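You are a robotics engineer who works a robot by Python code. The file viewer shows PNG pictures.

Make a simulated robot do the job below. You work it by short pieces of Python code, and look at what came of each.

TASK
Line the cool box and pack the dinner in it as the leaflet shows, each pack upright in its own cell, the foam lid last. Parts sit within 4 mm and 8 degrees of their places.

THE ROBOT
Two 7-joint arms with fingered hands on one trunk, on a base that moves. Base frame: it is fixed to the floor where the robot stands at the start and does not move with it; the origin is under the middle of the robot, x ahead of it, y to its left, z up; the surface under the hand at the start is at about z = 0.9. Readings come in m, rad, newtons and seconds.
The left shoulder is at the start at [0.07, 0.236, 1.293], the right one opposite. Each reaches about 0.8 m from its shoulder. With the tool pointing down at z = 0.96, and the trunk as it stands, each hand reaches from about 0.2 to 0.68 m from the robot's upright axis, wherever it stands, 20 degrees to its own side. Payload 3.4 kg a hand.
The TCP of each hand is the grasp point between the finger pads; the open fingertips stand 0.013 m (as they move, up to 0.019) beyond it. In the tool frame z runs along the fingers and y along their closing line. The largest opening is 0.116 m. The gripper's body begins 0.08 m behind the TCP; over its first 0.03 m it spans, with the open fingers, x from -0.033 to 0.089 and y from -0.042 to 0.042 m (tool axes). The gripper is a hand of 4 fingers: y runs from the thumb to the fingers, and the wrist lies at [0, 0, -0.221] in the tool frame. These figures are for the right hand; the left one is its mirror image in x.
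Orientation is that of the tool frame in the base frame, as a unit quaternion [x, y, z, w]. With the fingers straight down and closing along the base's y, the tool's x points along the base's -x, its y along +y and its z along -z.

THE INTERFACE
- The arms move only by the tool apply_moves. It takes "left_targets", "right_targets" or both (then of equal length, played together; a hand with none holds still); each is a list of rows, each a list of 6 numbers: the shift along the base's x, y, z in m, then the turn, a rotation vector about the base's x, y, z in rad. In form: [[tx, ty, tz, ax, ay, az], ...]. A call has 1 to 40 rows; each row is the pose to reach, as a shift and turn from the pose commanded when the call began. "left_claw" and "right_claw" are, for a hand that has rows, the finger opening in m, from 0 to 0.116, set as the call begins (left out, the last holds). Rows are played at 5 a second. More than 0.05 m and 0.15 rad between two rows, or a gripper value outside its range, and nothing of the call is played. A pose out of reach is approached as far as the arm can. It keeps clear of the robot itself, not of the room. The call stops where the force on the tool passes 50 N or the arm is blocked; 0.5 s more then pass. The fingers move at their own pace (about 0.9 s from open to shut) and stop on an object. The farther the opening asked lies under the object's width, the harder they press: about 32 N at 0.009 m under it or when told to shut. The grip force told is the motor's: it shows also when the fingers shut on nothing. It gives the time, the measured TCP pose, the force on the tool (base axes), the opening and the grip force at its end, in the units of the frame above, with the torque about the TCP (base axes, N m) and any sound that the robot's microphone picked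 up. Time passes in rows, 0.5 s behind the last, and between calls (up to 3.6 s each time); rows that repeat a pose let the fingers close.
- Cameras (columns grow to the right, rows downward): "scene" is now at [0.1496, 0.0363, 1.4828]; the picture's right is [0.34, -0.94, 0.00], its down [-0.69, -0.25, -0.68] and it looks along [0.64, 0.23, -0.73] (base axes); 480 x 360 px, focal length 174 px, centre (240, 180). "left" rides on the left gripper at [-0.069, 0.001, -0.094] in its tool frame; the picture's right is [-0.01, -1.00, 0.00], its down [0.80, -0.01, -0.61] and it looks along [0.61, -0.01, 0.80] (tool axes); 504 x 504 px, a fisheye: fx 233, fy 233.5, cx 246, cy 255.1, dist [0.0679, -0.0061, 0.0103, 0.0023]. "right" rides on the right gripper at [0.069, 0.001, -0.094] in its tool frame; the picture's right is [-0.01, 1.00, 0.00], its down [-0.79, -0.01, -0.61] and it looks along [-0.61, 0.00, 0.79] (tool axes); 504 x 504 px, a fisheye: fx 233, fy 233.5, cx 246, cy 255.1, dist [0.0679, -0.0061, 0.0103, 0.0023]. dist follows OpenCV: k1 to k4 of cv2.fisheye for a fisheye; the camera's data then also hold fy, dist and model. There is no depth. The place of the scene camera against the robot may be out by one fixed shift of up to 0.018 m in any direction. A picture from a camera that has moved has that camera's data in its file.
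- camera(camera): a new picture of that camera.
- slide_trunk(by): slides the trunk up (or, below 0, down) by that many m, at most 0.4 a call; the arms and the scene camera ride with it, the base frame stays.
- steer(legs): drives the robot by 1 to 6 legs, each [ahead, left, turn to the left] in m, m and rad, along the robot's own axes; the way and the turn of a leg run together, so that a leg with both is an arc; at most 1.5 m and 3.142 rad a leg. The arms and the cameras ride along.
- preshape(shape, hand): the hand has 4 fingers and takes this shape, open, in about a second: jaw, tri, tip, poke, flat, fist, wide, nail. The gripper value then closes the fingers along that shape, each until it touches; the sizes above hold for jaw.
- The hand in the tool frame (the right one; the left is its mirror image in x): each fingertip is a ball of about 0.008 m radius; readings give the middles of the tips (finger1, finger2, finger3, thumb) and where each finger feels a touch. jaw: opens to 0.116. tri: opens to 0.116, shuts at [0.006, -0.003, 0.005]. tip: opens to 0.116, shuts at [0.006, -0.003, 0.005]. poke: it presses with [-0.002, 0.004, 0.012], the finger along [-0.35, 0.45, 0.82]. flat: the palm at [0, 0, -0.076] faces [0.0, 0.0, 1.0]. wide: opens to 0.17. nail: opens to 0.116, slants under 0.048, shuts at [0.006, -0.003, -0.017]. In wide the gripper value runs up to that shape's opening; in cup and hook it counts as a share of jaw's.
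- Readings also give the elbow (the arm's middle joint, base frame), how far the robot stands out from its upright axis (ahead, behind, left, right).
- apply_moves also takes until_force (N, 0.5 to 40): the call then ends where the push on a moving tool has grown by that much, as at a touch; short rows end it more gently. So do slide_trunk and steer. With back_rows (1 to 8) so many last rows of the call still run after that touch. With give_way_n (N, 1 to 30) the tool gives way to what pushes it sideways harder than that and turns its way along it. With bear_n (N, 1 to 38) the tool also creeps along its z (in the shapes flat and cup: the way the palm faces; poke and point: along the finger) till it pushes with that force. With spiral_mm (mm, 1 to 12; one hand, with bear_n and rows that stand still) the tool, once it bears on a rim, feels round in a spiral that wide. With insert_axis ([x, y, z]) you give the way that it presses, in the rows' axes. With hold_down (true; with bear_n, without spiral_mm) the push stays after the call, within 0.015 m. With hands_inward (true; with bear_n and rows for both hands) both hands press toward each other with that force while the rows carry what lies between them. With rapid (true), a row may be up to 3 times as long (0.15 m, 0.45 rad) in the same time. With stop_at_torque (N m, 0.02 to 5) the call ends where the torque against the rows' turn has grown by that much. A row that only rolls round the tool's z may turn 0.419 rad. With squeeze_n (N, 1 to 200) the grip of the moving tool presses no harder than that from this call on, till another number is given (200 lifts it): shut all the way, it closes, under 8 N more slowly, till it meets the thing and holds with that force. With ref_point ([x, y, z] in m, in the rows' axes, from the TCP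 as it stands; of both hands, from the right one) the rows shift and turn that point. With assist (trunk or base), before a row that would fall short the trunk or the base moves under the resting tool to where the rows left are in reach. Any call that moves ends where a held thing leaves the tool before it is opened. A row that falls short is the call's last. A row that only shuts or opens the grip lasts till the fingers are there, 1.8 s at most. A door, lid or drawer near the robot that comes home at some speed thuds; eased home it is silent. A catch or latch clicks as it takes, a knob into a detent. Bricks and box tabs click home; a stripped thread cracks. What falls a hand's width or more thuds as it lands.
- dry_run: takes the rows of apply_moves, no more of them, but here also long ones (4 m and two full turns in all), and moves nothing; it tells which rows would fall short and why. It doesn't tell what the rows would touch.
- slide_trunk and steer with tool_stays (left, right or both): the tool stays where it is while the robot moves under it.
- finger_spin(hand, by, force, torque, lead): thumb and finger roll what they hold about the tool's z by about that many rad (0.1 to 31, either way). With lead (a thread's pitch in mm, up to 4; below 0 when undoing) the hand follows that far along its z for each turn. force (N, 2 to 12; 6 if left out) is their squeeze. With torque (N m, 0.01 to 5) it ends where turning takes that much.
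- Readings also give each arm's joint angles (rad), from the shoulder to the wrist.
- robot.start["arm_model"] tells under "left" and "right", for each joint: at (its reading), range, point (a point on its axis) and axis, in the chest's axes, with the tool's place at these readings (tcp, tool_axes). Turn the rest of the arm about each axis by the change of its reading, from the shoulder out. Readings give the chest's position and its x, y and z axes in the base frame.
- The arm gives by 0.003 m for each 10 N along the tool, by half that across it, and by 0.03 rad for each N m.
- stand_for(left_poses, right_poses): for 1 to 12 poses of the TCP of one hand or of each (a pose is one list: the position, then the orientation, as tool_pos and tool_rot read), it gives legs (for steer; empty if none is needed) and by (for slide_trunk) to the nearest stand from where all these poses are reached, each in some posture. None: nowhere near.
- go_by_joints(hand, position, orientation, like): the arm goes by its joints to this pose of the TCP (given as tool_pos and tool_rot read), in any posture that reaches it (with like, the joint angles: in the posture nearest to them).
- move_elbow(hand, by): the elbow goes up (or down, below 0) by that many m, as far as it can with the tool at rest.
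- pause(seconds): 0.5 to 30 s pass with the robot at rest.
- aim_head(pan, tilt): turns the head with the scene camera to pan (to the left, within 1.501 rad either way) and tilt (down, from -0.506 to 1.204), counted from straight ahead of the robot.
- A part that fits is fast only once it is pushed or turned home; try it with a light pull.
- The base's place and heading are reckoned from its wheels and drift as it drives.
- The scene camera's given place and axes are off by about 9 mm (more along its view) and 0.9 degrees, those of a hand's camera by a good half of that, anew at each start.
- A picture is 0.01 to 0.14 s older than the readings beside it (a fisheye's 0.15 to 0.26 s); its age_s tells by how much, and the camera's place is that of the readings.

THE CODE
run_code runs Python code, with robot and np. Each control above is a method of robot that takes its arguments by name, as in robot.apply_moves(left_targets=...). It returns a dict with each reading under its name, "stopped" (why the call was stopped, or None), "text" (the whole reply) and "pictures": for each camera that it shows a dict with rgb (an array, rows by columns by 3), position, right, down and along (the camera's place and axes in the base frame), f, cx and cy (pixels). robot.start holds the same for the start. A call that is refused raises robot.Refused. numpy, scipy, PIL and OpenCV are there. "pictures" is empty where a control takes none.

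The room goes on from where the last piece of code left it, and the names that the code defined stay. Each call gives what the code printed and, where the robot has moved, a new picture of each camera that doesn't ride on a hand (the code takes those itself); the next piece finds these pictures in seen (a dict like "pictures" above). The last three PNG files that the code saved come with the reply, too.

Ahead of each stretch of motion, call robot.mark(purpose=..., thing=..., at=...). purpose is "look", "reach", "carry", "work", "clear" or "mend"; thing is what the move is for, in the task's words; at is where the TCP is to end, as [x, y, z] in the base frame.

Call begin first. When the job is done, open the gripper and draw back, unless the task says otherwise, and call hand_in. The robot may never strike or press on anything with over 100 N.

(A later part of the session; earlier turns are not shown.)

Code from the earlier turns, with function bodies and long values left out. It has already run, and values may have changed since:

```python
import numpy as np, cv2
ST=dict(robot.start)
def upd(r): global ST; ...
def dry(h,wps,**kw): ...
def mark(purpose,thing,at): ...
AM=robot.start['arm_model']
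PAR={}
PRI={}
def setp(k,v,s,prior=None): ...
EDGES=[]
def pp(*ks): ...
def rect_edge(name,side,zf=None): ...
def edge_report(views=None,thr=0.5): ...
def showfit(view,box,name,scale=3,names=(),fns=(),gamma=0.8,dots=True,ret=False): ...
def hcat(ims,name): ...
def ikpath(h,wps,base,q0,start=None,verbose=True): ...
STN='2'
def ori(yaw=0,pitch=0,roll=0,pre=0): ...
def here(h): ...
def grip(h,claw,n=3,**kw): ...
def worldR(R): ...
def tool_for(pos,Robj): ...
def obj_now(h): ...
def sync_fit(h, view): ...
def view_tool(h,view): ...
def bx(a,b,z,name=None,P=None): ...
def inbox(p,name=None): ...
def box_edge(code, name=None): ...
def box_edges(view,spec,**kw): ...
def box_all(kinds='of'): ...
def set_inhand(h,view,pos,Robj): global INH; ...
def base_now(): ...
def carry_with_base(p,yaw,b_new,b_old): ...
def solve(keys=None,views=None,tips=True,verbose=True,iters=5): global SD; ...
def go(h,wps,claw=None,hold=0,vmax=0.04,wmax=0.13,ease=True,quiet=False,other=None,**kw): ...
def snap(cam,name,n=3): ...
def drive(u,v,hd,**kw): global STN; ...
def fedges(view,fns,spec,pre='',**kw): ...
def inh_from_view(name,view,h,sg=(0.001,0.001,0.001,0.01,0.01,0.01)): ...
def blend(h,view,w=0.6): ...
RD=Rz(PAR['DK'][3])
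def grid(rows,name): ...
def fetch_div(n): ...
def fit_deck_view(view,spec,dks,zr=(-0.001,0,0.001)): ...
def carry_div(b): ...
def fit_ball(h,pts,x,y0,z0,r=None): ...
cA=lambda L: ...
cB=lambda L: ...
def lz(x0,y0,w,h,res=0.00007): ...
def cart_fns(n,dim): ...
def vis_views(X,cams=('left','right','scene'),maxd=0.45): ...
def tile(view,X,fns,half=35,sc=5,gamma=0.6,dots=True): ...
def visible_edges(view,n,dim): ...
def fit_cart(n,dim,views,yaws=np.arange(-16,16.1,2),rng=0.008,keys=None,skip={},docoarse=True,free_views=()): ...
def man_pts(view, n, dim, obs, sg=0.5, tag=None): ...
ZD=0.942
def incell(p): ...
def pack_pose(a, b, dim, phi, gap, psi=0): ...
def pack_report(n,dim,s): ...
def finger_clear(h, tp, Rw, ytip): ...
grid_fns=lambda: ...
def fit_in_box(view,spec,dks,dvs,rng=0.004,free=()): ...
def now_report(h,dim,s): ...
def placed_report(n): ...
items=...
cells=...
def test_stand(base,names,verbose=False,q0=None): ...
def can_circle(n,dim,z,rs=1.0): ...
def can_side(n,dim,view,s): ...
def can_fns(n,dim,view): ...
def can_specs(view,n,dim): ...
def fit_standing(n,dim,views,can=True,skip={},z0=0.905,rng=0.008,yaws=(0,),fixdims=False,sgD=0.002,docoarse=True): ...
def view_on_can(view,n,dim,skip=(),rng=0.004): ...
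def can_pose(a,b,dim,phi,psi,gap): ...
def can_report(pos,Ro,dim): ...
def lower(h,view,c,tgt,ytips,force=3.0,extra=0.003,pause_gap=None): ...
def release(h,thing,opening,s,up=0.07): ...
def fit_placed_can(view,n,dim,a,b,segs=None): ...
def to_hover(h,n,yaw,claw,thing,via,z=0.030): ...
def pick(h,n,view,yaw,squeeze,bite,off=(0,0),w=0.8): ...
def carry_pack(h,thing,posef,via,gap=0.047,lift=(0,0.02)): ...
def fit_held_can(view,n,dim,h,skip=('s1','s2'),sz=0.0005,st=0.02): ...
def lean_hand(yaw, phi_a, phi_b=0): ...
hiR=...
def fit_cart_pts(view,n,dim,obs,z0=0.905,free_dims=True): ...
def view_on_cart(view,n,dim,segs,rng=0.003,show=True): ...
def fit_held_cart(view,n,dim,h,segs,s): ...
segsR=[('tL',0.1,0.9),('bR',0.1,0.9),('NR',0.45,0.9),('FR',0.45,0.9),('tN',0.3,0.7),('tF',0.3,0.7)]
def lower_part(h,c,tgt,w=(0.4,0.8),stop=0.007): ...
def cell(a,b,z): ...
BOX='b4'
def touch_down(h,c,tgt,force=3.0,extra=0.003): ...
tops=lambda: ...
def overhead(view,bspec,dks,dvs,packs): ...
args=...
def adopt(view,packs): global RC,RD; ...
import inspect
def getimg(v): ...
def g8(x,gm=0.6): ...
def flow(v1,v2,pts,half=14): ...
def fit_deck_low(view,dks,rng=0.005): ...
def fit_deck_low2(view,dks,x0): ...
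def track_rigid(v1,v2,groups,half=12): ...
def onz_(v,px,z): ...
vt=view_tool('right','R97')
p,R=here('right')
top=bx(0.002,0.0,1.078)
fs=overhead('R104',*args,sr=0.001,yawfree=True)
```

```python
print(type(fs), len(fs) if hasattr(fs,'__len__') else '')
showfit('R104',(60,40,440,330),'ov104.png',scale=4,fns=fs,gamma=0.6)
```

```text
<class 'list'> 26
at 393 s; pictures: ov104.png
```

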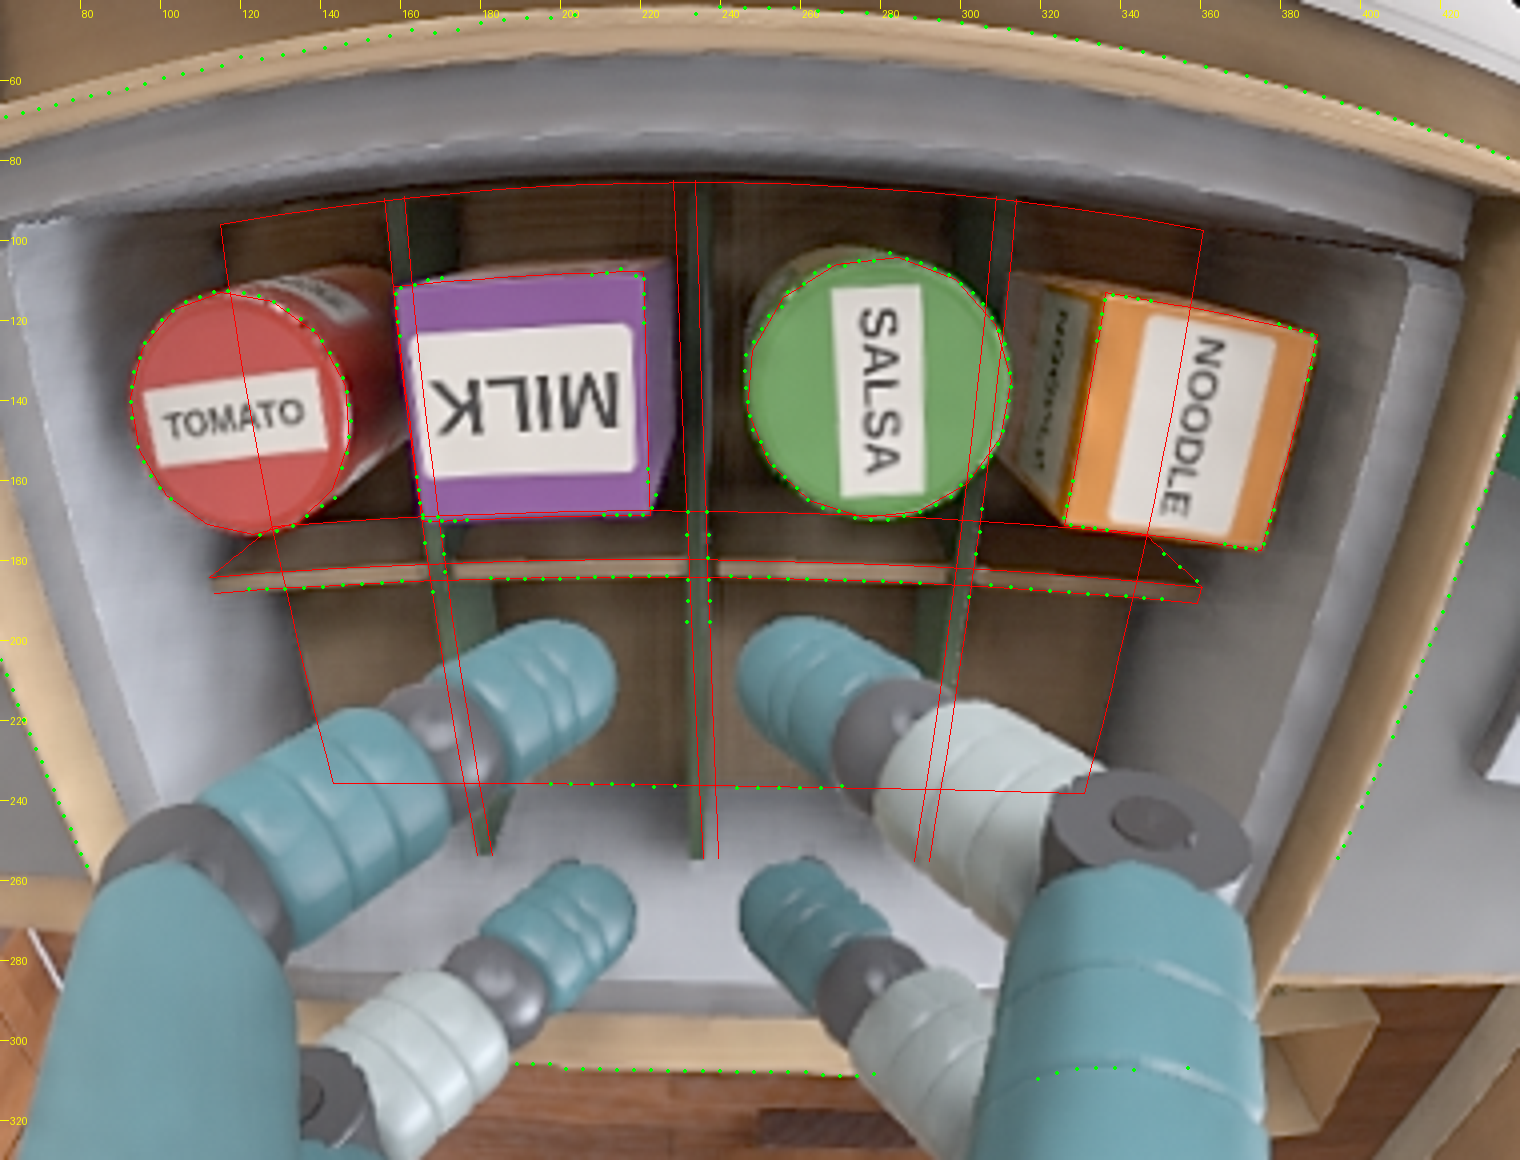

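```python
adopt('R104',['Pred','Pmilk','Pgreen','Porange'])
PAR['V2'][3]=PAR['DK'][3]; PRI['V2']=PAR['V2'].copy()
CELL0=np.r_[0.5*(PAR[BOX][:2]+PAR['DK'][:2]),ZD]
print(CELL0, ZD, PAR['DK'])
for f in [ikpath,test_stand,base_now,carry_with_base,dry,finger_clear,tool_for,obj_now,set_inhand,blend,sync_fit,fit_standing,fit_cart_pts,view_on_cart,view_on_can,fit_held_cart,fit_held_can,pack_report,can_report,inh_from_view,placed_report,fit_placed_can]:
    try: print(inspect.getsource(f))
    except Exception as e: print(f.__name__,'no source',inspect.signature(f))
print(items,cells,segsR,hiR)
```

```text
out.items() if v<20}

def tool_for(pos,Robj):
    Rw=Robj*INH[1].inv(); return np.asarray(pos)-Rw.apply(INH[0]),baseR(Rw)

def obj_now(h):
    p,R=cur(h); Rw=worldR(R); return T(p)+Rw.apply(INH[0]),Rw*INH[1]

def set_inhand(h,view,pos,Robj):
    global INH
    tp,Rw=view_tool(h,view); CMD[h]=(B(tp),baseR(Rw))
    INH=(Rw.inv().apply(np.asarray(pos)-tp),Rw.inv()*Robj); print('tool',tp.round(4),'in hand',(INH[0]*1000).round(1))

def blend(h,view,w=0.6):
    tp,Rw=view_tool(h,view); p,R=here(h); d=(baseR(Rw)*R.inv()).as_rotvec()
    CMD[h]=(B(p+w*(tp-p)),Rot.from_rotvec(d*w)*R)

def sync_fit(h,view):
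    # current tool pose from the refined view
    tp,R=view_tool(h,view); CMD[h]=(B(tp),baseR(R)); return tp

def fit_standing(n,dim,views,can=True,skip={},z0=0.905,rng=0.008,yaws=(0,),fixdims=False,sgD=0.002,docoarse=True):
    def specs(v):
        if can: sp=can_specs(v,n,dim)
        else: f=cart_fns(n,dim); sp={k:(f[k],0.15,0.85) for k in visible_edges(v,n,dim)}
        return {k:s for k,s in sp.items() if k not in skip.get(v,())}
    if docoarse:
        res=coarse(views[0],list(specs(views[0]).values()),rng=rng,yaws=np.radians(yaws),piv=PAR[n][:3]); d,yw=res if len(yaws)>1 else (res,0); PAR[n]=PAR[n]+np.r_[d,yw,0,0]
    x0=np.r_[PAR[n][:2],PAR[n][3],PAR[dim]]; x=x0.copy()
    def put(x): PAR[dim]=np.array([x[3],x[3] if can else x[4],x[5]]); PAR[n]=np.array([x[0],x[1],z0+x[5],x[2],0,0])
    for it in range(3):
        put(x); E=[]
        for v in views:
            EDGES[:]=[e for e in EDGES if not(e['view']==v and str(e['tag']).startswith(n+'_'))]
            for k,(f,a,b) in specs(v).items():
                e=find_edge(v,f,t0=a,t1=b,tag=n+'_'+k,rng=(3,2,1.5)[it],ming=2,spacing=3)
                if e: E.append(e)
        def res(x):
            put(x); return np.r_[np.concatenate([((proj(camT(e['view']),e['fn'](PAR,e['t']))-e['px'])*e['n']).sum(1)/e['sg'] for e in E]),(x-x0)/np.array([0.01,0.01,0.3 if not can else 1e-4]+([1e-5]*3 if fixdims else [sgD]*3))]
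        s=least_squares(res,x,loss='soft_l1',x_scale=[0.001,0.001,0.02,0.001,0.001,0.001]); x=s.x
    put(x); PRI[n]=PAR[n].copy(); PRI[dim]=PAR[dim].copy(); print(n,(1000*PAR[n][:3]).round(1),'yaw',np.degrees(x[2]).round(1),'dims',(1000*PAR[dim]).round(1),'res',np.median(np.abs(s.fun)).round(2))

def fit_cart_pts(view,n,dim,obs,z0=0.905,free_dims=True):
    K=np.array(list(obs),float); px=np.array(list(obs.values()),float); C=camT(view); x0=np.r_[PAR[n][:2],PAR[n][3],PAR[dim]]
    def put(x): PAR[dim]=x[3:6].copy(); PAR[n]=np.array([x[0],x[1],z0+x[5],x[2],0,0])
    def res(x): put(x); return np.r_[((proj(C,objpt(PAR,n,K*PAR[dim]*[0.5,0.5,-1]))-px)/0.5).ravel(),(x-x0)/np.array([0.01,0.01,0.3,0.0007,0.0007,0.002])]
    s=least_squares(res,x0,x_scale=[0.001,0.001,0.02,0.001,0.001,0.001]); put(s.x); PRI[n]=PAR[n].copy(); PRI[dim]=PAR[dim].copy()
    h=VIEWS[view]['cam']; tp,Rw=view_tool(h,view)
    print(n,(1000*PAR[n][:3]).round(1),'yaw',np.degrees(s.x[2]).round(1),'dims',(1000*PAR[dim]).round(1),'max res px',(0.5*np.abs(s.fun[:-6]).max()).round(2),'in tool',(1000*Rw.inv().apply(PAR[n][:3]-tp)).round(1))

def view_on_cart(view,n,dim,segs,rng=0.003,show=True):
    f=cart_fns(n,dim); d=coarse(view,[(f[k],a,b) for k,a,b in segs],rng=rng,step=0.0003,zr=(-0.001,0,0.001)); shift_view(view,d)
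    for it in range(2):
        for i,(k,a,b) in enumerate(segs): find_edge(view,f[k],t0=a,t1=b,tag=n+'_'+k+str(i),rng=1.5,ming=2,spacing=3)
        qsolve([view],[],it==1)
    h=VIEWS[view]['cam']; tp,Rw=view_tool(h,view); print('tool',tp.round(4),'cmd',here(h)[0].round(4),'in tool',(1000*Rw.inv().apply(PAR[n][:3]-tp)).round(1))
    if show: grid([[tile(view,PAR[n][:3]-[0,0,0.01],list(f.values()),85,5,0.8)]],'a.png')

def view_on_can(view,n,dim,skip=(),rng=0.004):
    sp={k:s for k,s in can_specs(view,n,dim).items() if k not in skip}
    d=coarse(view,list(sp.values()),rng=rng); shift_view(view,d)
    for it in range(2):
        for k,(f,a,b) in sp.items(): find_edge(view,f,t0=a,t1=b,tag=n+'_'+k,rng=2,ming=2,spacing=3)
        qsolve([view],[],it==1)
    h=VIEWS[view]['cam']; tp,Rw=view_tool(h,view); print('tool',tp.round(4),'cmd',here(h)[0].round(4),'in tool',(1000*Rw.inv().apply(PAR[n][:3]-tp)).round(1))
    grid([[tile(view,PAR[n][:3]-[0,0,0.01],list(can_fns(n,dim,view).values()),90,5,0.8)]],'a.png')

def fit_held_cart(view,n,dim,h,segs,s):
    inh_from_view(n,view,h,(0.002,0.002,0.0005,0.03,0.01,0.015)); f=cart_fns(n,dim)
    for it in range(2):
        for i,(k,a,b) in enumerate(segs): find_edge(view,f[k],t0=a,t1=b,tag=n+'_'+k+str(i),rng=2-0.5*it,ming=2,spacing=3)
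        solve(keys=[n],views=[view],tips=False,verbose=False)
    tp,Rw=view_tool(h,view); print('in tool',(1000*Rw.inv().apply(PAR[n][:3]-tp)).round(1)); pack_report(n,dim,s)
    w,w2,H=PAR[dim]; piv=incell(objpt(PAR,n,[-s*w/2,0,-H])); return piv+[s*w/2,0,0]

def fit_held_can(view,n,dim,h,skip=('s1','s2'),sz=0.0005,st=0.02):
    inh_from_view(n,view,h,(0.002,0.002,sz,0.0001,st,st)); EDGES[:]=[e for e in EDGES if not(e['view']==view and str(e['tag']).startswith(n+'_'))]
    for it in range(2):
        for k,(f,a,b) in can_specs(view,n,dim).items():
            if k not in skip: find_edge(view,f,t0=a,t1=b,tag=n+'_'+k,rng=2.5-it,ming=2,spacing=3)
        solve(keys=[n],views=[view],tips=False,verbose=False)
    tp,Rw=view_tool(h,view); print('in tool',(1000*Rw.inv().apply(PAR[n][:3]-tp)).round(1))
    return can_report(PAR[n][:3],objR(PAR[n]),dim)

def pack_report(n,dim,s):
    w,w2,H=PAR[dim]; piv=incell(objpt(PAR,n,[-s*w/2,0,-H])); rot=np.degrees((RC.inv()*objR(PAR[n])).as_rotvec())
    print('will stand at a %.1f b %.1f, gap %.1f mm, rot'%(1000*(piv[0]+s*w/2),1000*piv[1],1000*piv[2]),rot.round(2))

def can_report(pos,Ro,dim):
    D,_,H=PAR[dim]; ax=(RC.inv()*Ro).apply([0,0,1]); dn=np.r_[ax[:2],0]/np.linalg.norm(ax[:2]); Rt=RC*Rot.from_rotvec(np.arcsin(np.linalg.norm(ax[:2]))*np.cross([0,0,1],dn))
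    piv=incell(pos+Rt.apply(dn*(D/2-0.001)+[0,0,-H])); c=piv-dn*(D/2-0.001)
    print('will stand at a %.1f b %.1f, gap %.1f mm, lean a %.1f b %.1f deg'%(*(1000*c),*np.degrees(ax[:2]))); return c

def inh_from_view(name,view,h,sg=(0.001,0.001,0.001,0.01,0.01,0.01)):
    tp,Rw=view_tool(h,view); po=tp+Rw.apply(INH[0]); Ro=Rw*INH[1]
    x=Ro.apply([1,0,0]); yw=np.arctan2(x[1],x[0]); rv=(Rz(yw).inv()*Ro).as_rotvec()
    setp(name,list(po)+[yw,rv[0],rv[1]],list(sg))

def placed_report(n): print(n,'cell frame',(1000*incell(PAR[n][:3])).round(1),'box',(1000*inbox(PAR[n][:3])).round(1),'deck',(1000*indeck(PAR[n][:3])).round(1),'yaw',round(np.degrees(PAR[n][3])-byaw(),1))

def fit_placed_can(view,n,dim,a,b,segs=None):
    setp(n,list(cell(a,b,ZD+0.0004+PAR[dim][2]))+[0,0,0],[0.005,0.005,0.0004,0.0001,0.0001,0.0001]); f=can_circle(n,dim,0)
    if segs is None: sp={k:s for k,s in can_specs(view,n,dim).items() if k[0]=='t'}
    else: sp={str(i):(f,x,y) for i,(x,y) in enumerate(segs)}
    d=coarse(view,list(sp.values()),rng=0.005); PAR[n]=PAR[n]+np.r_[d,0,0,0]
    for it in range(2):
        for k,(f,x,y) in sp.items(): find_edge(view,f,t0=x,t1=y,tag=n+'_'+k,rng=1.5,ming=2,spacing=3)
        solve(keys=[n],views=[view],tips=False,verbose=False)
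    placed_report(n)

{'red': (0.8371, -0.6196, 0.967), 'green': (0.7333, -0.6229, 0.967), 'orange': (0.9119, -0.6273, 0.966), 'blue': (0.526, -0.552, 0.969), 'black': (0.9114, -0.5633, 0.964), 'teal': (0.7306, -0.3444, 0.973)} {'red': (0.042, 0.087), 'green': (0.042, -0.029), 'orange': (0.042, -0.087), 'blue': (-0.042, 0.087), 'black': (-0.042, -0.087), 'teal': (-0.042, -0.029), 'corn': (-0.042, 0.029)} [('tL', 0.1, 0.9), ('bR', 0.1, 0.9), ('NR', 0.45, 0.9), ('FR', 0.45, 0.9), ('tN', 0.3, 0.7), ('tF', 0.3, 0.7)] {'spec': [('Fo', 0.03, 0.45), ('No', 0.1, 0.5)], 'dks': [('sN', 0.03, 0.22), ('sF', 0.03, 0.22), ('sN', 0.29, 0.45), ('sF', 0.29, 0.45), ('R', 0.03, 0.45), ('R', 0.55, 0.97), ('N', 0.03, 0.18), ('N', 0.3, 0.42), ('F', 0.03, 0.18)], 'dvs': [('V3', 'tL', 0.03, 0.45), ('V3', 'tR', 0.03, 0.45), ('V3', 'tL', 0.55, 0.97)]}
at 393 s; pictures: none, as the robot has not moved
```

```python
bn=base_now(); print(bn)
for base in [(0.17,0.0,-15,bn[3]),(0.18,-0.02,-12,bn[3])]:
    print('BASE',base)
    qR=ST['right_joint angles']; qL=ST['left_joint angles']
    a,b=cells['blue']; it=np.array(items['blue']); Rp=lean_hand(93,7,0)
    wps=[('mid',np.array([0.58,-0.45,1.09]),ori(100)),('blue^',it+[0,0,0.06],ori(86.5)),('blue',it,ori(86.5)),('blue^',it+[0,0,0.15],ori(86.5)),('over',cell(a,b,1.12),Rp),('in',cell(a*0.85,b,1.005),Rp),('over',cell(a,b,1.09),Rp),('park',np.array([0.56,-0.33,1.10]),ori(93))]
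    ikpath('right',wps,base,qR)
    print('left now',here('left')[0],np.degrees((worldR(here('left')[1])*worldR(ori(0)).inv()).as_rotvec()).round(1))
    a,b=cells['corn']; it=np.array([0.816,0.399,0.968])
    for yw in (-90,):
        Rp=lean_hand(yw+3,7,0)
        wps=[('corn^',it+[0,0,0.06],ori(yw)),('corn',it,ori(yw)),('corn^',it+[-0.03,0,0.12],ori(yw)),('via',np.array([0.66,0.2,1.12]),ori(yw)),('over',cell(a,b,1.12),Rp),('in',cell(a*0.85,b,1.0),Rp),('over',cell(a,b,1.09),Rp)]
        ikpath('left',wps,base,qL)
```

```text
(np.float64(0.1654508485568202), np.float64(-0.3409863513823625), np.float64(44.6613086282554), 1.2558)
BASE (0.17, 0.0, -15, 1.2558)
  mid      err 0.0001 worst 0.0001 reach 0.459 [ 1.46  0.98 -1.25  1.52 -1.65  1.8   0.08] elbow [ 0.29 -0.5   1.25]
  blue^    err 0.0001 worst 0.0001 reach 0.467 [ 1.33  1.22 -1.28  1.47 -1.66  1.63  0.04] elbow [ 0.23 -0.52  1.23]
  blue     err 0.0001 worst 0.0001 reach 0.472 [ 1.23  1.2  -1.33  1.44 -1.68  1.48  0.03] elbow [ 0.23 -0.51  1.22]
  blue^    err 0.0001 worst 0.0001 reach 0.475 [ 1.5   1.18 -1.21  1.42 -1.65  1.86  0.03] elbow [ 0.24 -0.51  1.26]
  over     err 0.0000 worst 0.0002 reach 0.543 [ 1.63 -0.28 -1.34  0.92 -1.55  1.86  0.91] elbow [ 0.45 -0.21  1.28]
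  in       err 0.0000 worst 0.0002 reach 0.543 [ 1.43 -0.27 -1.48  0.92 -1.66  1.67  0.87] elbow [ 0.44 -0.21  1.22]
  over     err 0.0001 worst 0.0001 reach 0.539 [ 1.58 -0.26 -1.38  0.96 -1.58  1.81  0.92] elbow [ 0.45 -0.22  1.26]
  park     err 0.0001 worst 0.0001 reach 0.402 [ 1.47  0.89 -1.25  1.81 -1.57  1.82  0.6 ] elbow [ 0.31 -0.48  1.25]
left now [0.22367119 0.06654608 1.0472    ] [  0.4   0.2 150.3]
  corn^    err 0.0001 worst 0.0001 reach 0.555 [ 1.04  0.71 -0.07  0.79 -2.72  1.9   2.94] elbow [0.53 0.33 1.18]
  corn     err 0.0001 worst 0.0001 reach 0.559 [ 0.94  0.68 -0.04  0.74 -2.72  1.77  2.94] elbow [0.52 0.33 1.15]
  corn^    err 0.0336 worst 0.0336 reach 0.568 [ 1.34  0.83 -0.54  0.6  -2.38  1.91  2.93] elbow [0.53 0.35 1.24]
  via      err 0.1895 worst 0.1895 reach 0.579 [ 1.66  0.43 -0.52  0.1  -2.56  1.95  2.93] elbow [0.56 0.24 1.3 ]
  over     err 0.3651 worst 0.3651 reach 0.579 [ 1.66  0.43 -0.21  0.1  -2.56  1.95  2.93] elbow [0.56 0.25 1.31]
  in       err 0.3837 worst 0.3837 reach 0.579 [ 1.66  0.43 -0.27  0.1  -2.56  1.95  2.93] elbow [0.56 0.25 1.31]
  over     err 0.3672 worst 0.3729 reach 0.579 [ 1.66  0.43 -0.23  0.1  -2.56  1.95  2.93] elbow [0.56 0.25 1.31]
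BASE (0.18, -0.02, -12, 1.2558)
  mid      err 0.0000 worst 0.0000 reach 0.430 [ 1.44  1.1  -1.23  1.67 -1.61  1.79  0.17] elbow [ 0.29 -0.52  1.25]
  blue^    err 0.0000 worst 0.0000 reach 0.437 [ 1.3   1.36 -1.27  1.63 -1.63  1.61  0.11] elbow [ 0.22 -0.54  1.24]
  blue     err 0.0001 worst 0.0001 reach 0.442 [ 1.2   1.35 -1.34  1.61 -1.66  1.45  0.11] elbow [ 0.23 -0.54  1.23]
  blue^    err 0.0001 worst 0.0001 reach 0.445 [ 1.46  1.32 -1.18  1.59 -1.59  1.85  0.11] elbow [ 0.24 -0.54  1.26]
  over     err 0.0000 worst 0.0001 reach 0.533 [ 1.62 -0.23 -1.34  1.01 -1.54  1.85  1.01] elbow [ 0.47 -0.23  1.28]
  in       err 0.0002 worst 0.0002 reach 0.533 [ 1.43 -0.22 -1.49  1.01 -1.65  1.67  0.97] elbow [ 0.47 -0.23  1.22]
  over     err 0.0001 worst 0.0001 reach 0.529 [ 1.57 -0.22 -1.38  1.04 -1.56  1.81  1.01] elbow [ 0.47 -0.23  1.26]
  park     err 0.0001 worst 0.0002 reach 0.376 [ 1.46  0.97 -1.24  1.93 -1.54  1.82  0.69] elbow [ 0.33 -0.51  1.25]
left now [0.22367119 0.06654608 1.0472    ] [  0.4   0.2 150.3]
  corn^    err 0.0000 worst 0.0001 reach 0.561 [ 1.11  0.71 -0.21  0.71 -2.63  1.85  2.93] elbow [0.53 0.33 1.19]
  corn     err 0.0002 worst 0.0002 reach 0.565 [ 1.02  0.69 -0.2   0.66 -2.61  1.72  2.93] elbow [0.52 0.32 1.17]
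  corn^    err 0.0297 worst 0.0297 reach 0.570 [ 1.41  0.83 -0.75  0.57 -2.23  1.87  2.93] elbow [0.53 0.34 1.25]
  via      err 0.1793 worst 0.1793 reach 0.580 [ 1.81  0.37 -2.51  0.18 -0.66  1.95  2.93] elbow [0.56 0.22 1.3 ]
  over     err 0.2722 worst 0.2722 reach 0.580 [ 1.74  0.11 -2.51  0.18 -0.39  1.95  2.93] elbow [0.56 0.15 1.28]
  in       err 0.2702 worst 0.2702 reach 0.580 [ 1.55  0.11 -2.51  0.18 -0.37  1.95  2.93] elbow [0.56 0.15 1.23]
  over     err 0.2714 worst 0.2714 reach 0.580 [ 1.69  0.11 -2.51  0.18 -0.38  1.95  2.93] elbow [0.56 0.15 1.27]
at 393 s; pictures: none, as the robot has not moved
```

```python
for base in [(0.17,0.0,-15,bn[3]),(0.18,0.0,-15,bn[3])]:
    print('BASE',base)
    a,b=cells['corn']; it=np.array([0.816,0.399,0.968])
    for yw in (90,):
        Rp=lean_hand(yw+3,7,0)
        wps=[('corn^',it+[0,0,0.06],ori(yw)),('corn',it,ori(yw)),('corn^',it+[-0.03,0,0.12],ori(yw)),('via',np.array([0.66,0.2,1.12]),ori(yw)),('over',cell(a,b,1.12),Rp),('in',cell(a*0.85,b,1.0),Rp),('over',cell(a,b,1.09),Rp)]
        ikpath('left',wps,base,qL)
print(np.round(AM['left']['range'],2))
print(carry_with_base(here('left')[0],0,bn,(0.175,0,-15)),carry_with_base(here('right')[0],0,bn,(0.175,0,-15)))
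```

```text
BASE (0.17, 0.0, -15, 1.2558)
  corn^    err 0.0000 worst 0.0002 reach 0.555 [ 1.34  1.   -1.13  0.79 -1.83  1.66  0.01] elbow [0.51 0.38 1.23]
  corn     err 0.0001 worst 0.0001 reach 0.559 [ 1.23  0.97 -1.14  0.74 -1.8   1.53 -0.01] elbow [0.51 0.37 1.21]
  corn^    err 0.0001 worst 0.0001 reach 0.529 [ 1.39  1.15 -1.09  1.04 -1.8   1.8   0.11] elbow [0.49 0.41 1.25]
  via      err 0.0001 worst 0.0001 reach 0.375 [ 1.33  1.22 -1.03  1.94 -1.53  1.9   0.96] elbow [0.47 0.42 1.24]
  over     err 0.0001 worst 0.0001 reach 0.445 [ 1.48  0.43 -1.21  1.59 -1.52  1.91  1.49] elbow [0.57 0.23 1.24]
  in       err 0.0000 worst 0.0000 reach 0.443 [ 1.29  0.47 -1.33  1.6  -1.69  1.7   1.42] elbow [0.56 0.24 1.19]
  over     err 0.0000 worst 0.0000 reach 0.440 [ 1.43  0.45 -1.23  1.62 -1.56  1.86  1.48] elbow [0.57 0.24 1.23]
BASE (0.18, 0.0, -15, 1.2558)
  corn^    err 0.0000 worst 0.0002 reach 0.546 [ 1.31  1.06 -1.12  0.89 -1.81  1.66  0.05] elbow [0.51 0.39 1.23]
  corn     err 0.0001 worst 0.0001 reach 0.550 [ 1.2   1.03 -1.14  0.85 -1.78  1.53  0.04] elbow [0.51 0.39 1.21]
  corn^    err 0.0001 worst 0.0001 reach 0.520 [ 1.36  1.19 -1.08  1.12 -1.77  1.8   0.14] elbow [0.49 0.42 1.24]
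  via      err 0.0001 worst 0.0001 reach 0.366 [ 1.32  1.25 -1.02  1.98 -1.51  1.89  0.98] elbow [0.47 0.43 1.24]
  over     err 0.0001 worst 0.0001 reach 0.437 [ 1.48  0.44 -1.21  1.64 -1.5   1.91  1.52] elbow [0.58 0.23 1.24]
  in       err 0.0000 worst 0.0000 reach 0.435 [ 1.29  0.48 -1.34  1.64 -1.69  1.7   1.45] elbow [0.57 0.25 1.19]
  over     err 0.0000 worst 0.0000 reach 0.432 [ 1.43  0.46 -1.24  1.66 -1.55  1.86  1.51] elbow [0.58 0.24 1.23]
[[-1.15  2.97]
 [-0.4   2.57]
 [-2.57  2.57]
 [ 0.03  2.51]
 [-2.86  2.86]
 [-2.01  2.01]
 [-3.    3.  ]]
(array([0.55613047, 0.15560159, 1.0472    ]), np.float64(-59.6613086282554)) (array([ 0.65482902, -0.2987781 ,  1.078     ]), np.float64(-59.6613086282554))
at 393 s; pictures: none, as the robot has not moved
```

```python
mark('reach','cream carton',np.array(items['blue']))
r=drive(0.18,0.0,-15)
upd(robot.aim_head(pan=0.03,tilt=0.85))
print(base_now())
snap('scene','S105'); snap('right','R105'); snap('left','L105')
ims=[showfit(v,(0,0,504,504),'x',scale=1.5,fns=box_all()+[rect_edge('lid',s) for s in 'NFLR'],gamma=0.7,dots=False,ret=True) for v in ('L105','R105')]
hcat(ims,'a.png')
showfit('S105',(0,0,480,360),'b.png',scale=3,fns=box_all()+[rect_edge('lid',s) for s in 'NFLR'],gamma=0.7,dots=False)
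```

```text
base front at most 0.437
[]
t 396.1 stopped: None
left T [0.5625 0.1477 1.0481] F [-0.2  0.2 -0.1] M [ 0.01  0.03 -0.03] open 0.0464 grip 0.1 q [ 1.18  1.36 -1.12  2.43 -1.56  1.68  1.33]
right T [ 0.654  -0.3048  1.0796] F [ 0.6  0.2 -0.1] M [ 0.03 -0.03 -0.01] open 0.0157 grip 0.0 q [ 1.49  0.57 -1.31  1.41 -1.67  1.77 -0.05]
base [ 0.1758 -0.0047] hd -16.01 chest z 1.2557
(np.float64(0.17575513649676852), np.float64(-0.00468945628808631), np.float64(-16.014921876098768), 1.2563)
R105 tool [ 0.6552 -0.3053  1.0783]
L105 tool [0.5625 0.1496 1.0476]
at 398 s; pictures: scene, a.png, b.png
```

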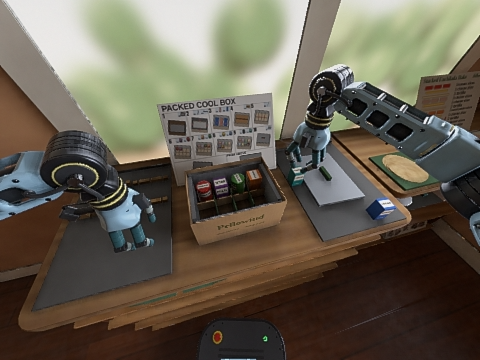

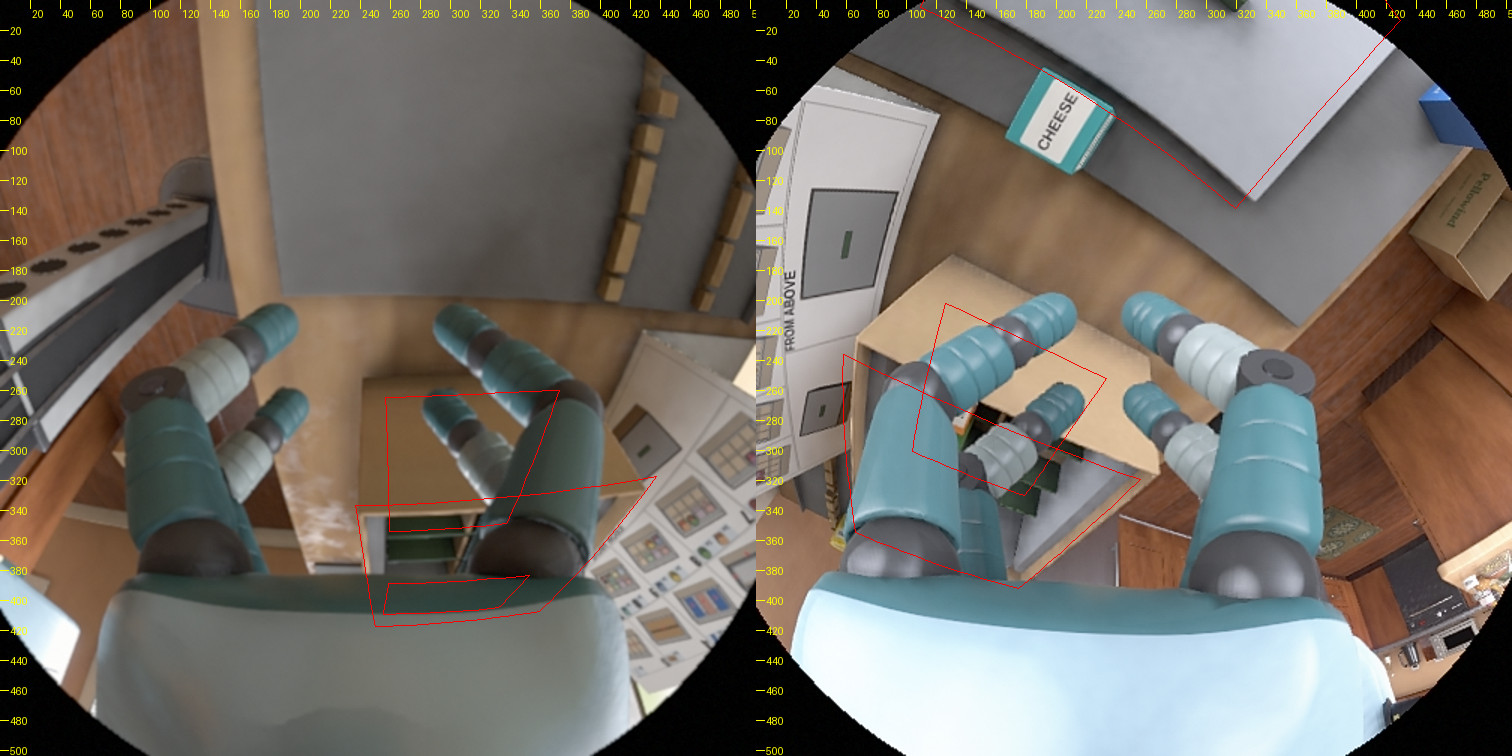

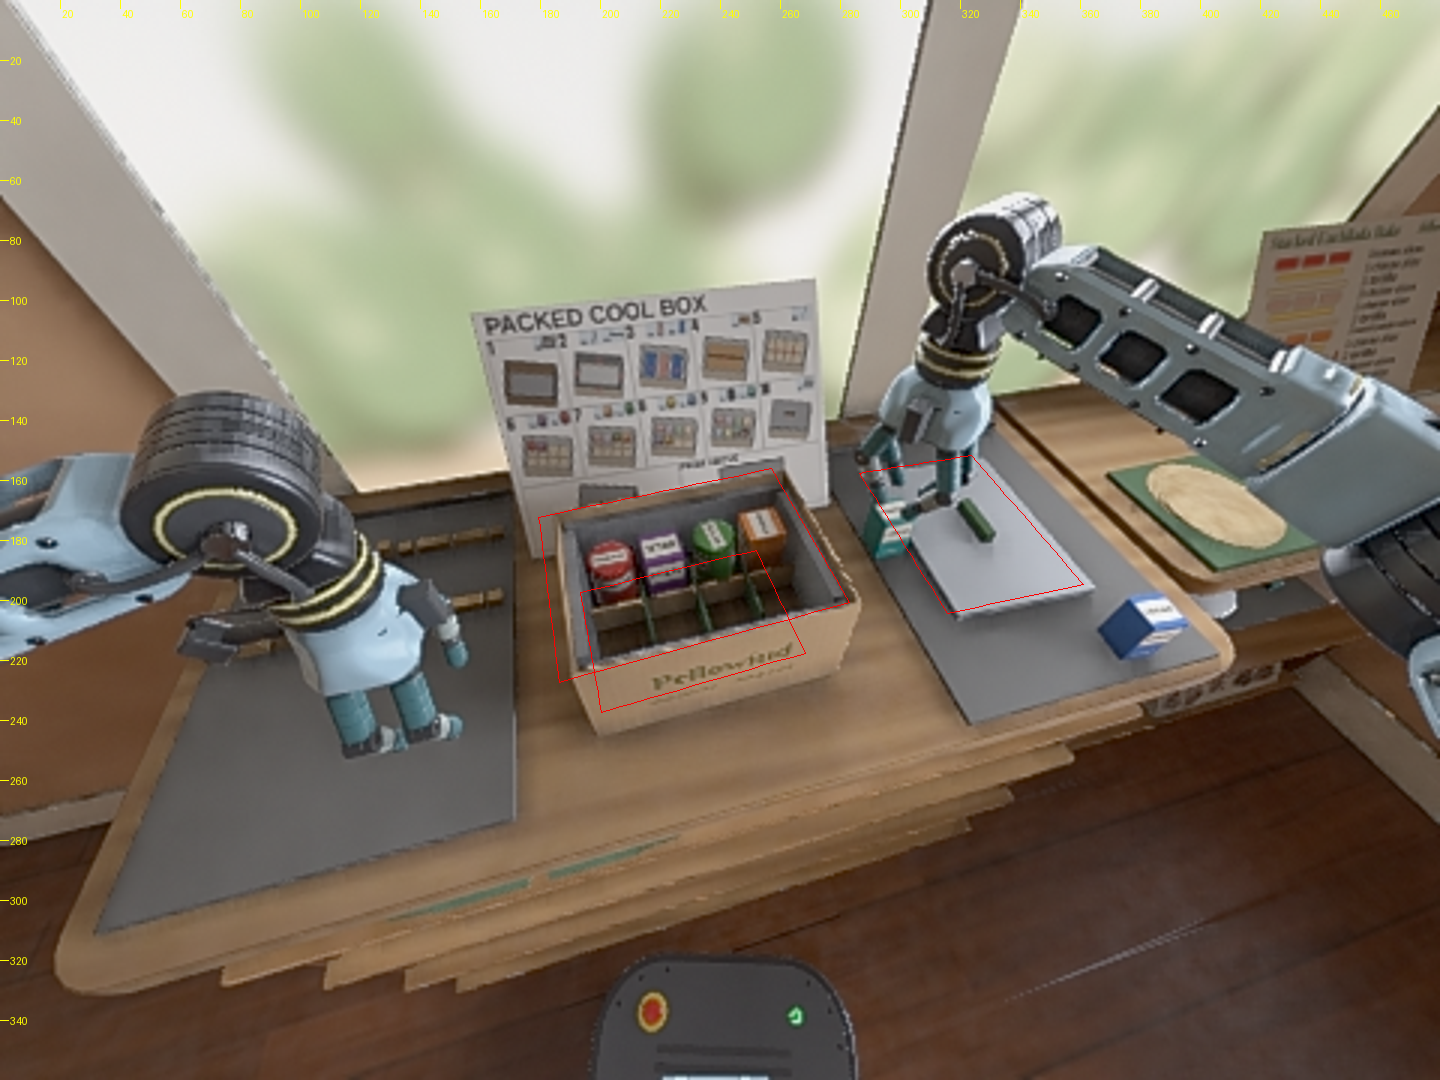

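```python
def man_xyz(view,obs,tag,sg=1.0):
    # obs: list of (fn(P)->xyz, px)
    EDGES[:]=[x for x in EDGES if not(x['view']==view and x['tag']==tag)]
    fns=[o[0] for o in obs]*2; px=np.array([o[1] for o in obs],float); n=len(obs)
    f=lambda P,t,fns=fns: np.array([fns[int(i)](P) for i in np.asarray(t)])
    EDGES.append(dict(view=view,fn=f,t=np.arange(2*n),px=np.r_[px,px],n=np.array([[1.,0]]*n+[[0,1.]]*n),sg=sg,tag=tag))
rimc=lambda sa,sb: (lambda P: bx(sa*P['rim'][3]/2,sb*P['rim'][4]/2,P['rim'][5],BOX,P))
lidc=lambda s,t: (lambda P: rect_edge('lid',s)(P,np.array([t]))[0])
print(lidc('N',1)(PAR),lidc('N',0)(PAR))
man_xyz('R105',[(rimc(1,-1),(67.3,228)),(rimc(-1,-1),(269,313)),(lidc('N',1),(332.7,133))],'init')
man_xyz('L105',[(rimc(-1,1),(242,342)),(rimc(1,1),(432,323))],'init')
solve(keys=['st_'+STN],views=['R105','L105'],tips=False); pp('st_'+STN)
EDGES[:]=[x for x in EDGES if x['tag']!='init']
for it in range(2):
    box_edges('R105',[('Ro',0.03,0.2),('Ro',0.52,0.62),('Ro',0.85,0.97),('No',0.03,0.8),('Rb',0.05,0.35)],rng=2.5-it)
    fedges('R105',{s:rect_edge('lid',s) for s in 'NL'},[('N',0.45,0.97),('L',0.03,0.3),('L',0.62,0.85)],'lid',rng=2.5-it)
    box_edges('L105',[('Lo',0.03,0.35),('Lb',0.03,0.25),('VNL',0.1,0.9),('No',0.55,0.97)],rng=2.5-it)
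    solve(keys=['st_'+STN,'v_R105','v_L105'],views=['R105','L105'],tips=False)
pp('st_'+STN,'v_R105','v_L105'); edge_report(['R105','L105'])
ims=[showfit(v,(0,0,504,420),'x',scale=1.6,fns=box_all()+[rect_edge('lid',s) for s in 'NFLR']+[box_edge('Rb'),box_edge('Lb')],gamma=0.7,ret=True) for v in ('L105','R105')]
hcat(ims,'a.png')
```

```text
[ 0.59853913 -0.37874097  0.91663791] [ 0.59554345 -0.5669435   0.91663791]
n 10 median|r| 1.76 rms 3.06
st_7 [14.8 14.  37.2] +- [0.8 0.8 4.9]
n 129 median|r| 0.57 rms 1.41
n 144 median|r| 0.46 rms 1.28
st_7 [15.2 14.6 35.1] +- [0.8 0.8 1.7]
v_R105 [ 0.   0.5 -1.5  1.5  2.1  1.1] +- [0.8 0.6 0.5 1.3 1.4 1.4]
v_L105 [-0.2 -1.3  0.8  0.4  0.1  0.8] +- [0.8 0.6 0.7 1.4 1.4 1.4]
R105 boxRb4 8 2.23 0.61
L105 boxNo3 5 -1.41 0.51
R105 lidN0 21 -0.3 0.68
R105 lidL1 16 0.69 0.34
R105 lidL2 14 -0.73 0.55
L105 boxLb1 8 0.04 0.92
at 398 s; pictures: a.png
```

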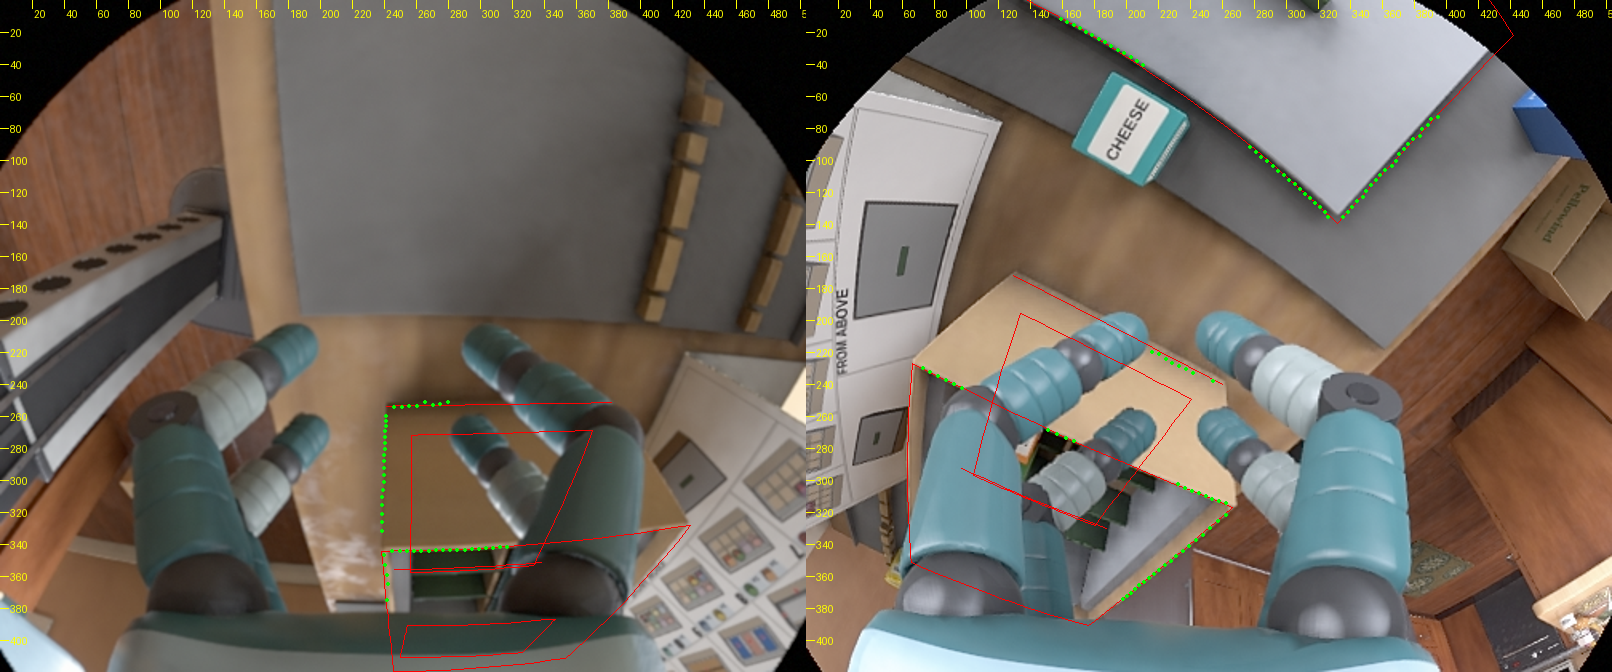

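```python
EDGES[:]=[x for x in EDGES if x['view'] not in('R105','L105')]
def lid_low(s): 
    f=rect_edge('lid',s)
    def g(P,t): X=f(P,t).copy(); X[...,2]=0.905; return X
    return g
for it in range(3):
    box_edges('R105',[('Ri',0.03,0.2),('Ri',0.52,0.62),('Ri',0.85,0.95),('No',0.03,0.8),('VFR',0.1,0.9),('VNR',0.1,0.9),('Rb',0.6,0.95)],rng=3-0.7*it)
    fedges('R105',{s:lid_low(s) for s in 'NL'},[('N',0.45,0.97),('L',0.03,0.3),('L',0.62,0.85)],'lid',rng=3-0.7*it)
    box_edges('L105',[('Li',0.05,0.35),('Lb',0.03,0.25),('VNL',0.1,0.9),('VFL',0.6,0.95)],rng=3-0.7*it)
    solve(keys=['st_'+STN,'v_R105','v_L105'],views=['R105','L105'],tips=False)
pp('st_'+STN,'v_R105','v_L105'); edge_report(['R105','L105'])
fl=box_all()[:4]+[rect_edge('lid',s) for s in 'NFLR']+[lid_low('N'),lid_low('L'),box_edge('Rb'),box_edge('Lb'),box_edge('Li'),box_edge('Ri')]
ims=[showfit('L105',(200,220,460,400),'x',scale=2.6,fns=fl,gamma=0.7,ret=True),showfit('R105',(40,0,440,400),'x',scale=2.2,fns=fl,gamma=0.7,ret=True)]
hcat(ims,'a.png')
```

```text
n 165 median|r| 0.76 rms 1.54
n 164 median|r| 0.56 rms 1.2
n 155 median|r| 0.45 rms 1.09
st_7 [15.3 15.1 34.2] +- [0.8 0.8 1.7]
v_R105 [-0.9  1.9 -0.7  0.4 -0.6 -0.6] +- [0.8 0.6 0.5 1.2 1.4 1.3]
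v_L105 [-0.2  0.7  1.3 -0.4 -0.4  0.5] +- [0.8 0.6 0.6 1.4 1.4 1.4]
R105 boxVFR4 16 -0.76 0.06
R105 boxRb6 13 -0.92 0.14
R105 lidL1 5 2.1 0.09
R105 lidL2 14 1.01 0.49
L105 boxLb1 6 0.12 0.86
at 398 s; pictures: a.png
```

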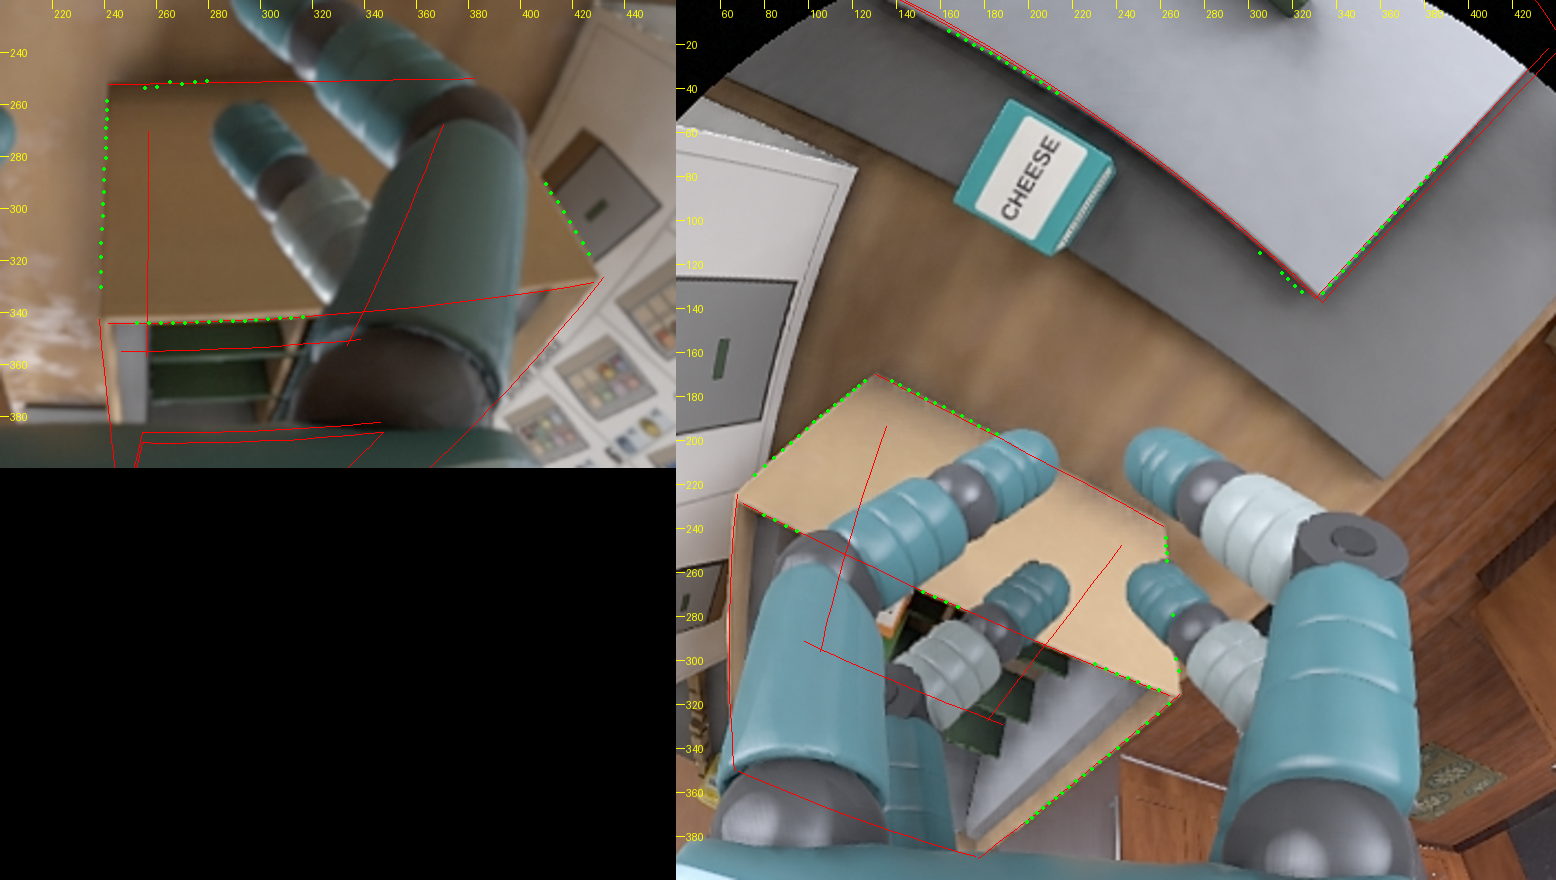

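```python
setp('st_'+STN,PAR['st_'+STN],[0.001,0.001,0.002])
print(PAR['d_orange'],PAR['dMilk'])
setp('d_blue',[0.042,0.042,0.066],[0.001]*3); setp('blue',[0.526,-0.552,0.971,np.radians(-3.5),0,0],[0.005,0.005,0.002,0.1,0.001,0.001])
setp('d_teal',[0.042,0.042,0.066],[0.001]*3); setp('teal',[0.7306,-0.3444,0.971,0,0,0],[0.005,0.005,0.002,0.1,0.001,0.001])
grid([[tile('S105',PAR['blue'][:3]-[0,0,0.03],list(cart_fns('blue','d_blue').values()),25,10,0.7),tile('R105',PAR['blue'][:3]-[0,0,0.03],list(cart_fns('blue','d_blue').values()),36,7,0.7),tile('R105',PAR['teal'][:3]-[0,0,0.01],list(cart_fns('teal','d_teal').values()),50,5,0.7)]],'a.png')
print(base_now(), here('right')[0], here('left')[0])
```

```text
[0.04173212 0.04124664 0.06619539] [0.04227876 0.04208041 0.0655    ]
(np.float64(0.17660409215219466), np.float64(-0.006222445351846462), np.float64(-14.36937142101264), 1.2563) [ 0.66397908 -0.29258869  1.0783    ] [0.55732123 0.15911691 1.0477    ]
at 398 s; pictures: a.png
```

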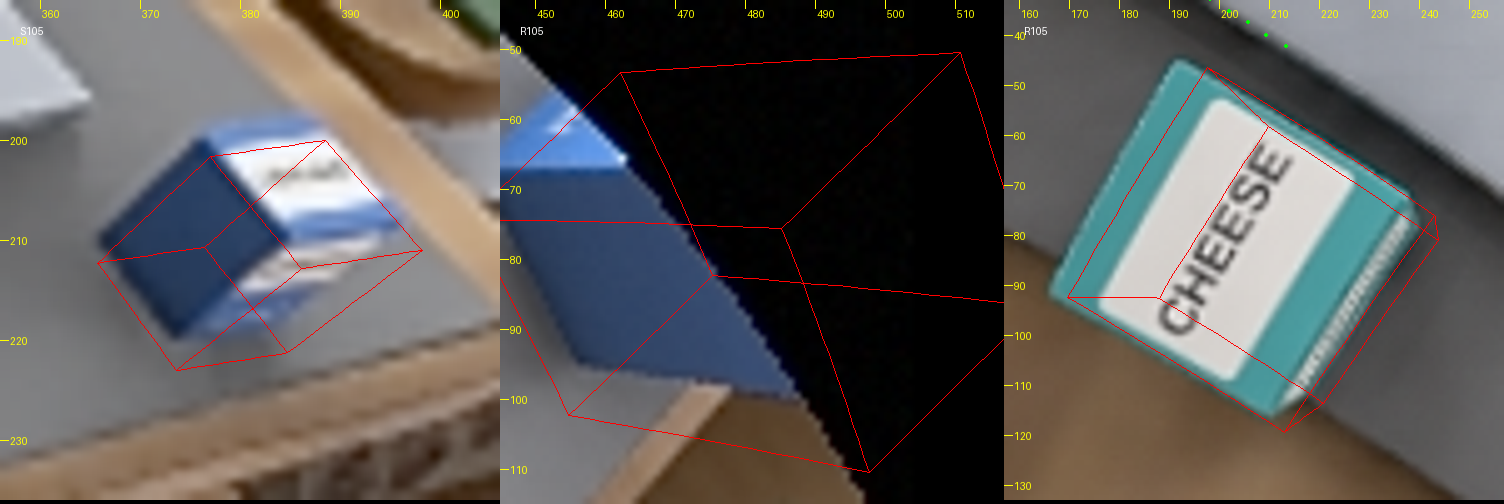

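```python
fit_cart_pts('R105','teal','d_teal',{(1,-1,0):(192,44.3),(1,1,0):(165.8,92),(-1,1,0):(210.5,116.5),(-1,-1,0):(238.5,71.5)})
fit_cart_pts('S105','blue','d_blue',{(1,1,0):(375.5,199.8),(-1,1,0):(384.3,209.8),(1,-1,0):(386.5,197.5),(-1,-1,0):(396.5,208),(1,1,1):(364.8,210),(-1,1,1):(372.8,220)}) if False else None
bs=PAR['blue'].copy()
obs={'S105':{(1,1,0):(375.5,199.8),(-1,1,0):(384.3,209.8),(1,-1,0):(386.5,197.5),(-1,-1,0):(396.5,208),(1,1,1):(364.8,210),(-1,1,1):(372.8,220)},'R105':{(1,1,1):(456,95)}}
for v in obs: man_pts(v,'blue','d_blue',obs[v],sg=0.7)
setp('blue',bs,[0.02,0.02,0.0005,0.2,1e-4,1e-4]); solve(keys=['blue'],views=['S105'],tips=False); print(PAR['blue'],np.degrees(PAR['blue'][3]))
grid([[tile('S105',PAR['blue'][:3]-[0,0,0.03],list(cart_fns('blue','d_blue').values()),25,10,0.7),tile('R105',PAR['blue'][:3]-[0,0,0.03],list(cart_fns('blue','d_blue').values()),50,5,0.7),tile('R105',PAR['teal'][:3]-[0,0,0.01],list(cart_fns('teal','d_teal').values()),50,5,0.7)]],'a.png')
```

```text
teal [ 734.5 -344.3  971.2] yaw 2.5 dims [41.9 42.2 66.2] max res px 0.23 in tool [ 83.9 -25.2 108.7]
n 12 median|r| 0.33 rms 0.42
[ 0.53597523 -0.55486094  0.97098612 -0.03803903 -0.00000019  0.00000013] -2.1794758770154603
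at 398 s; pictures: a.png
```

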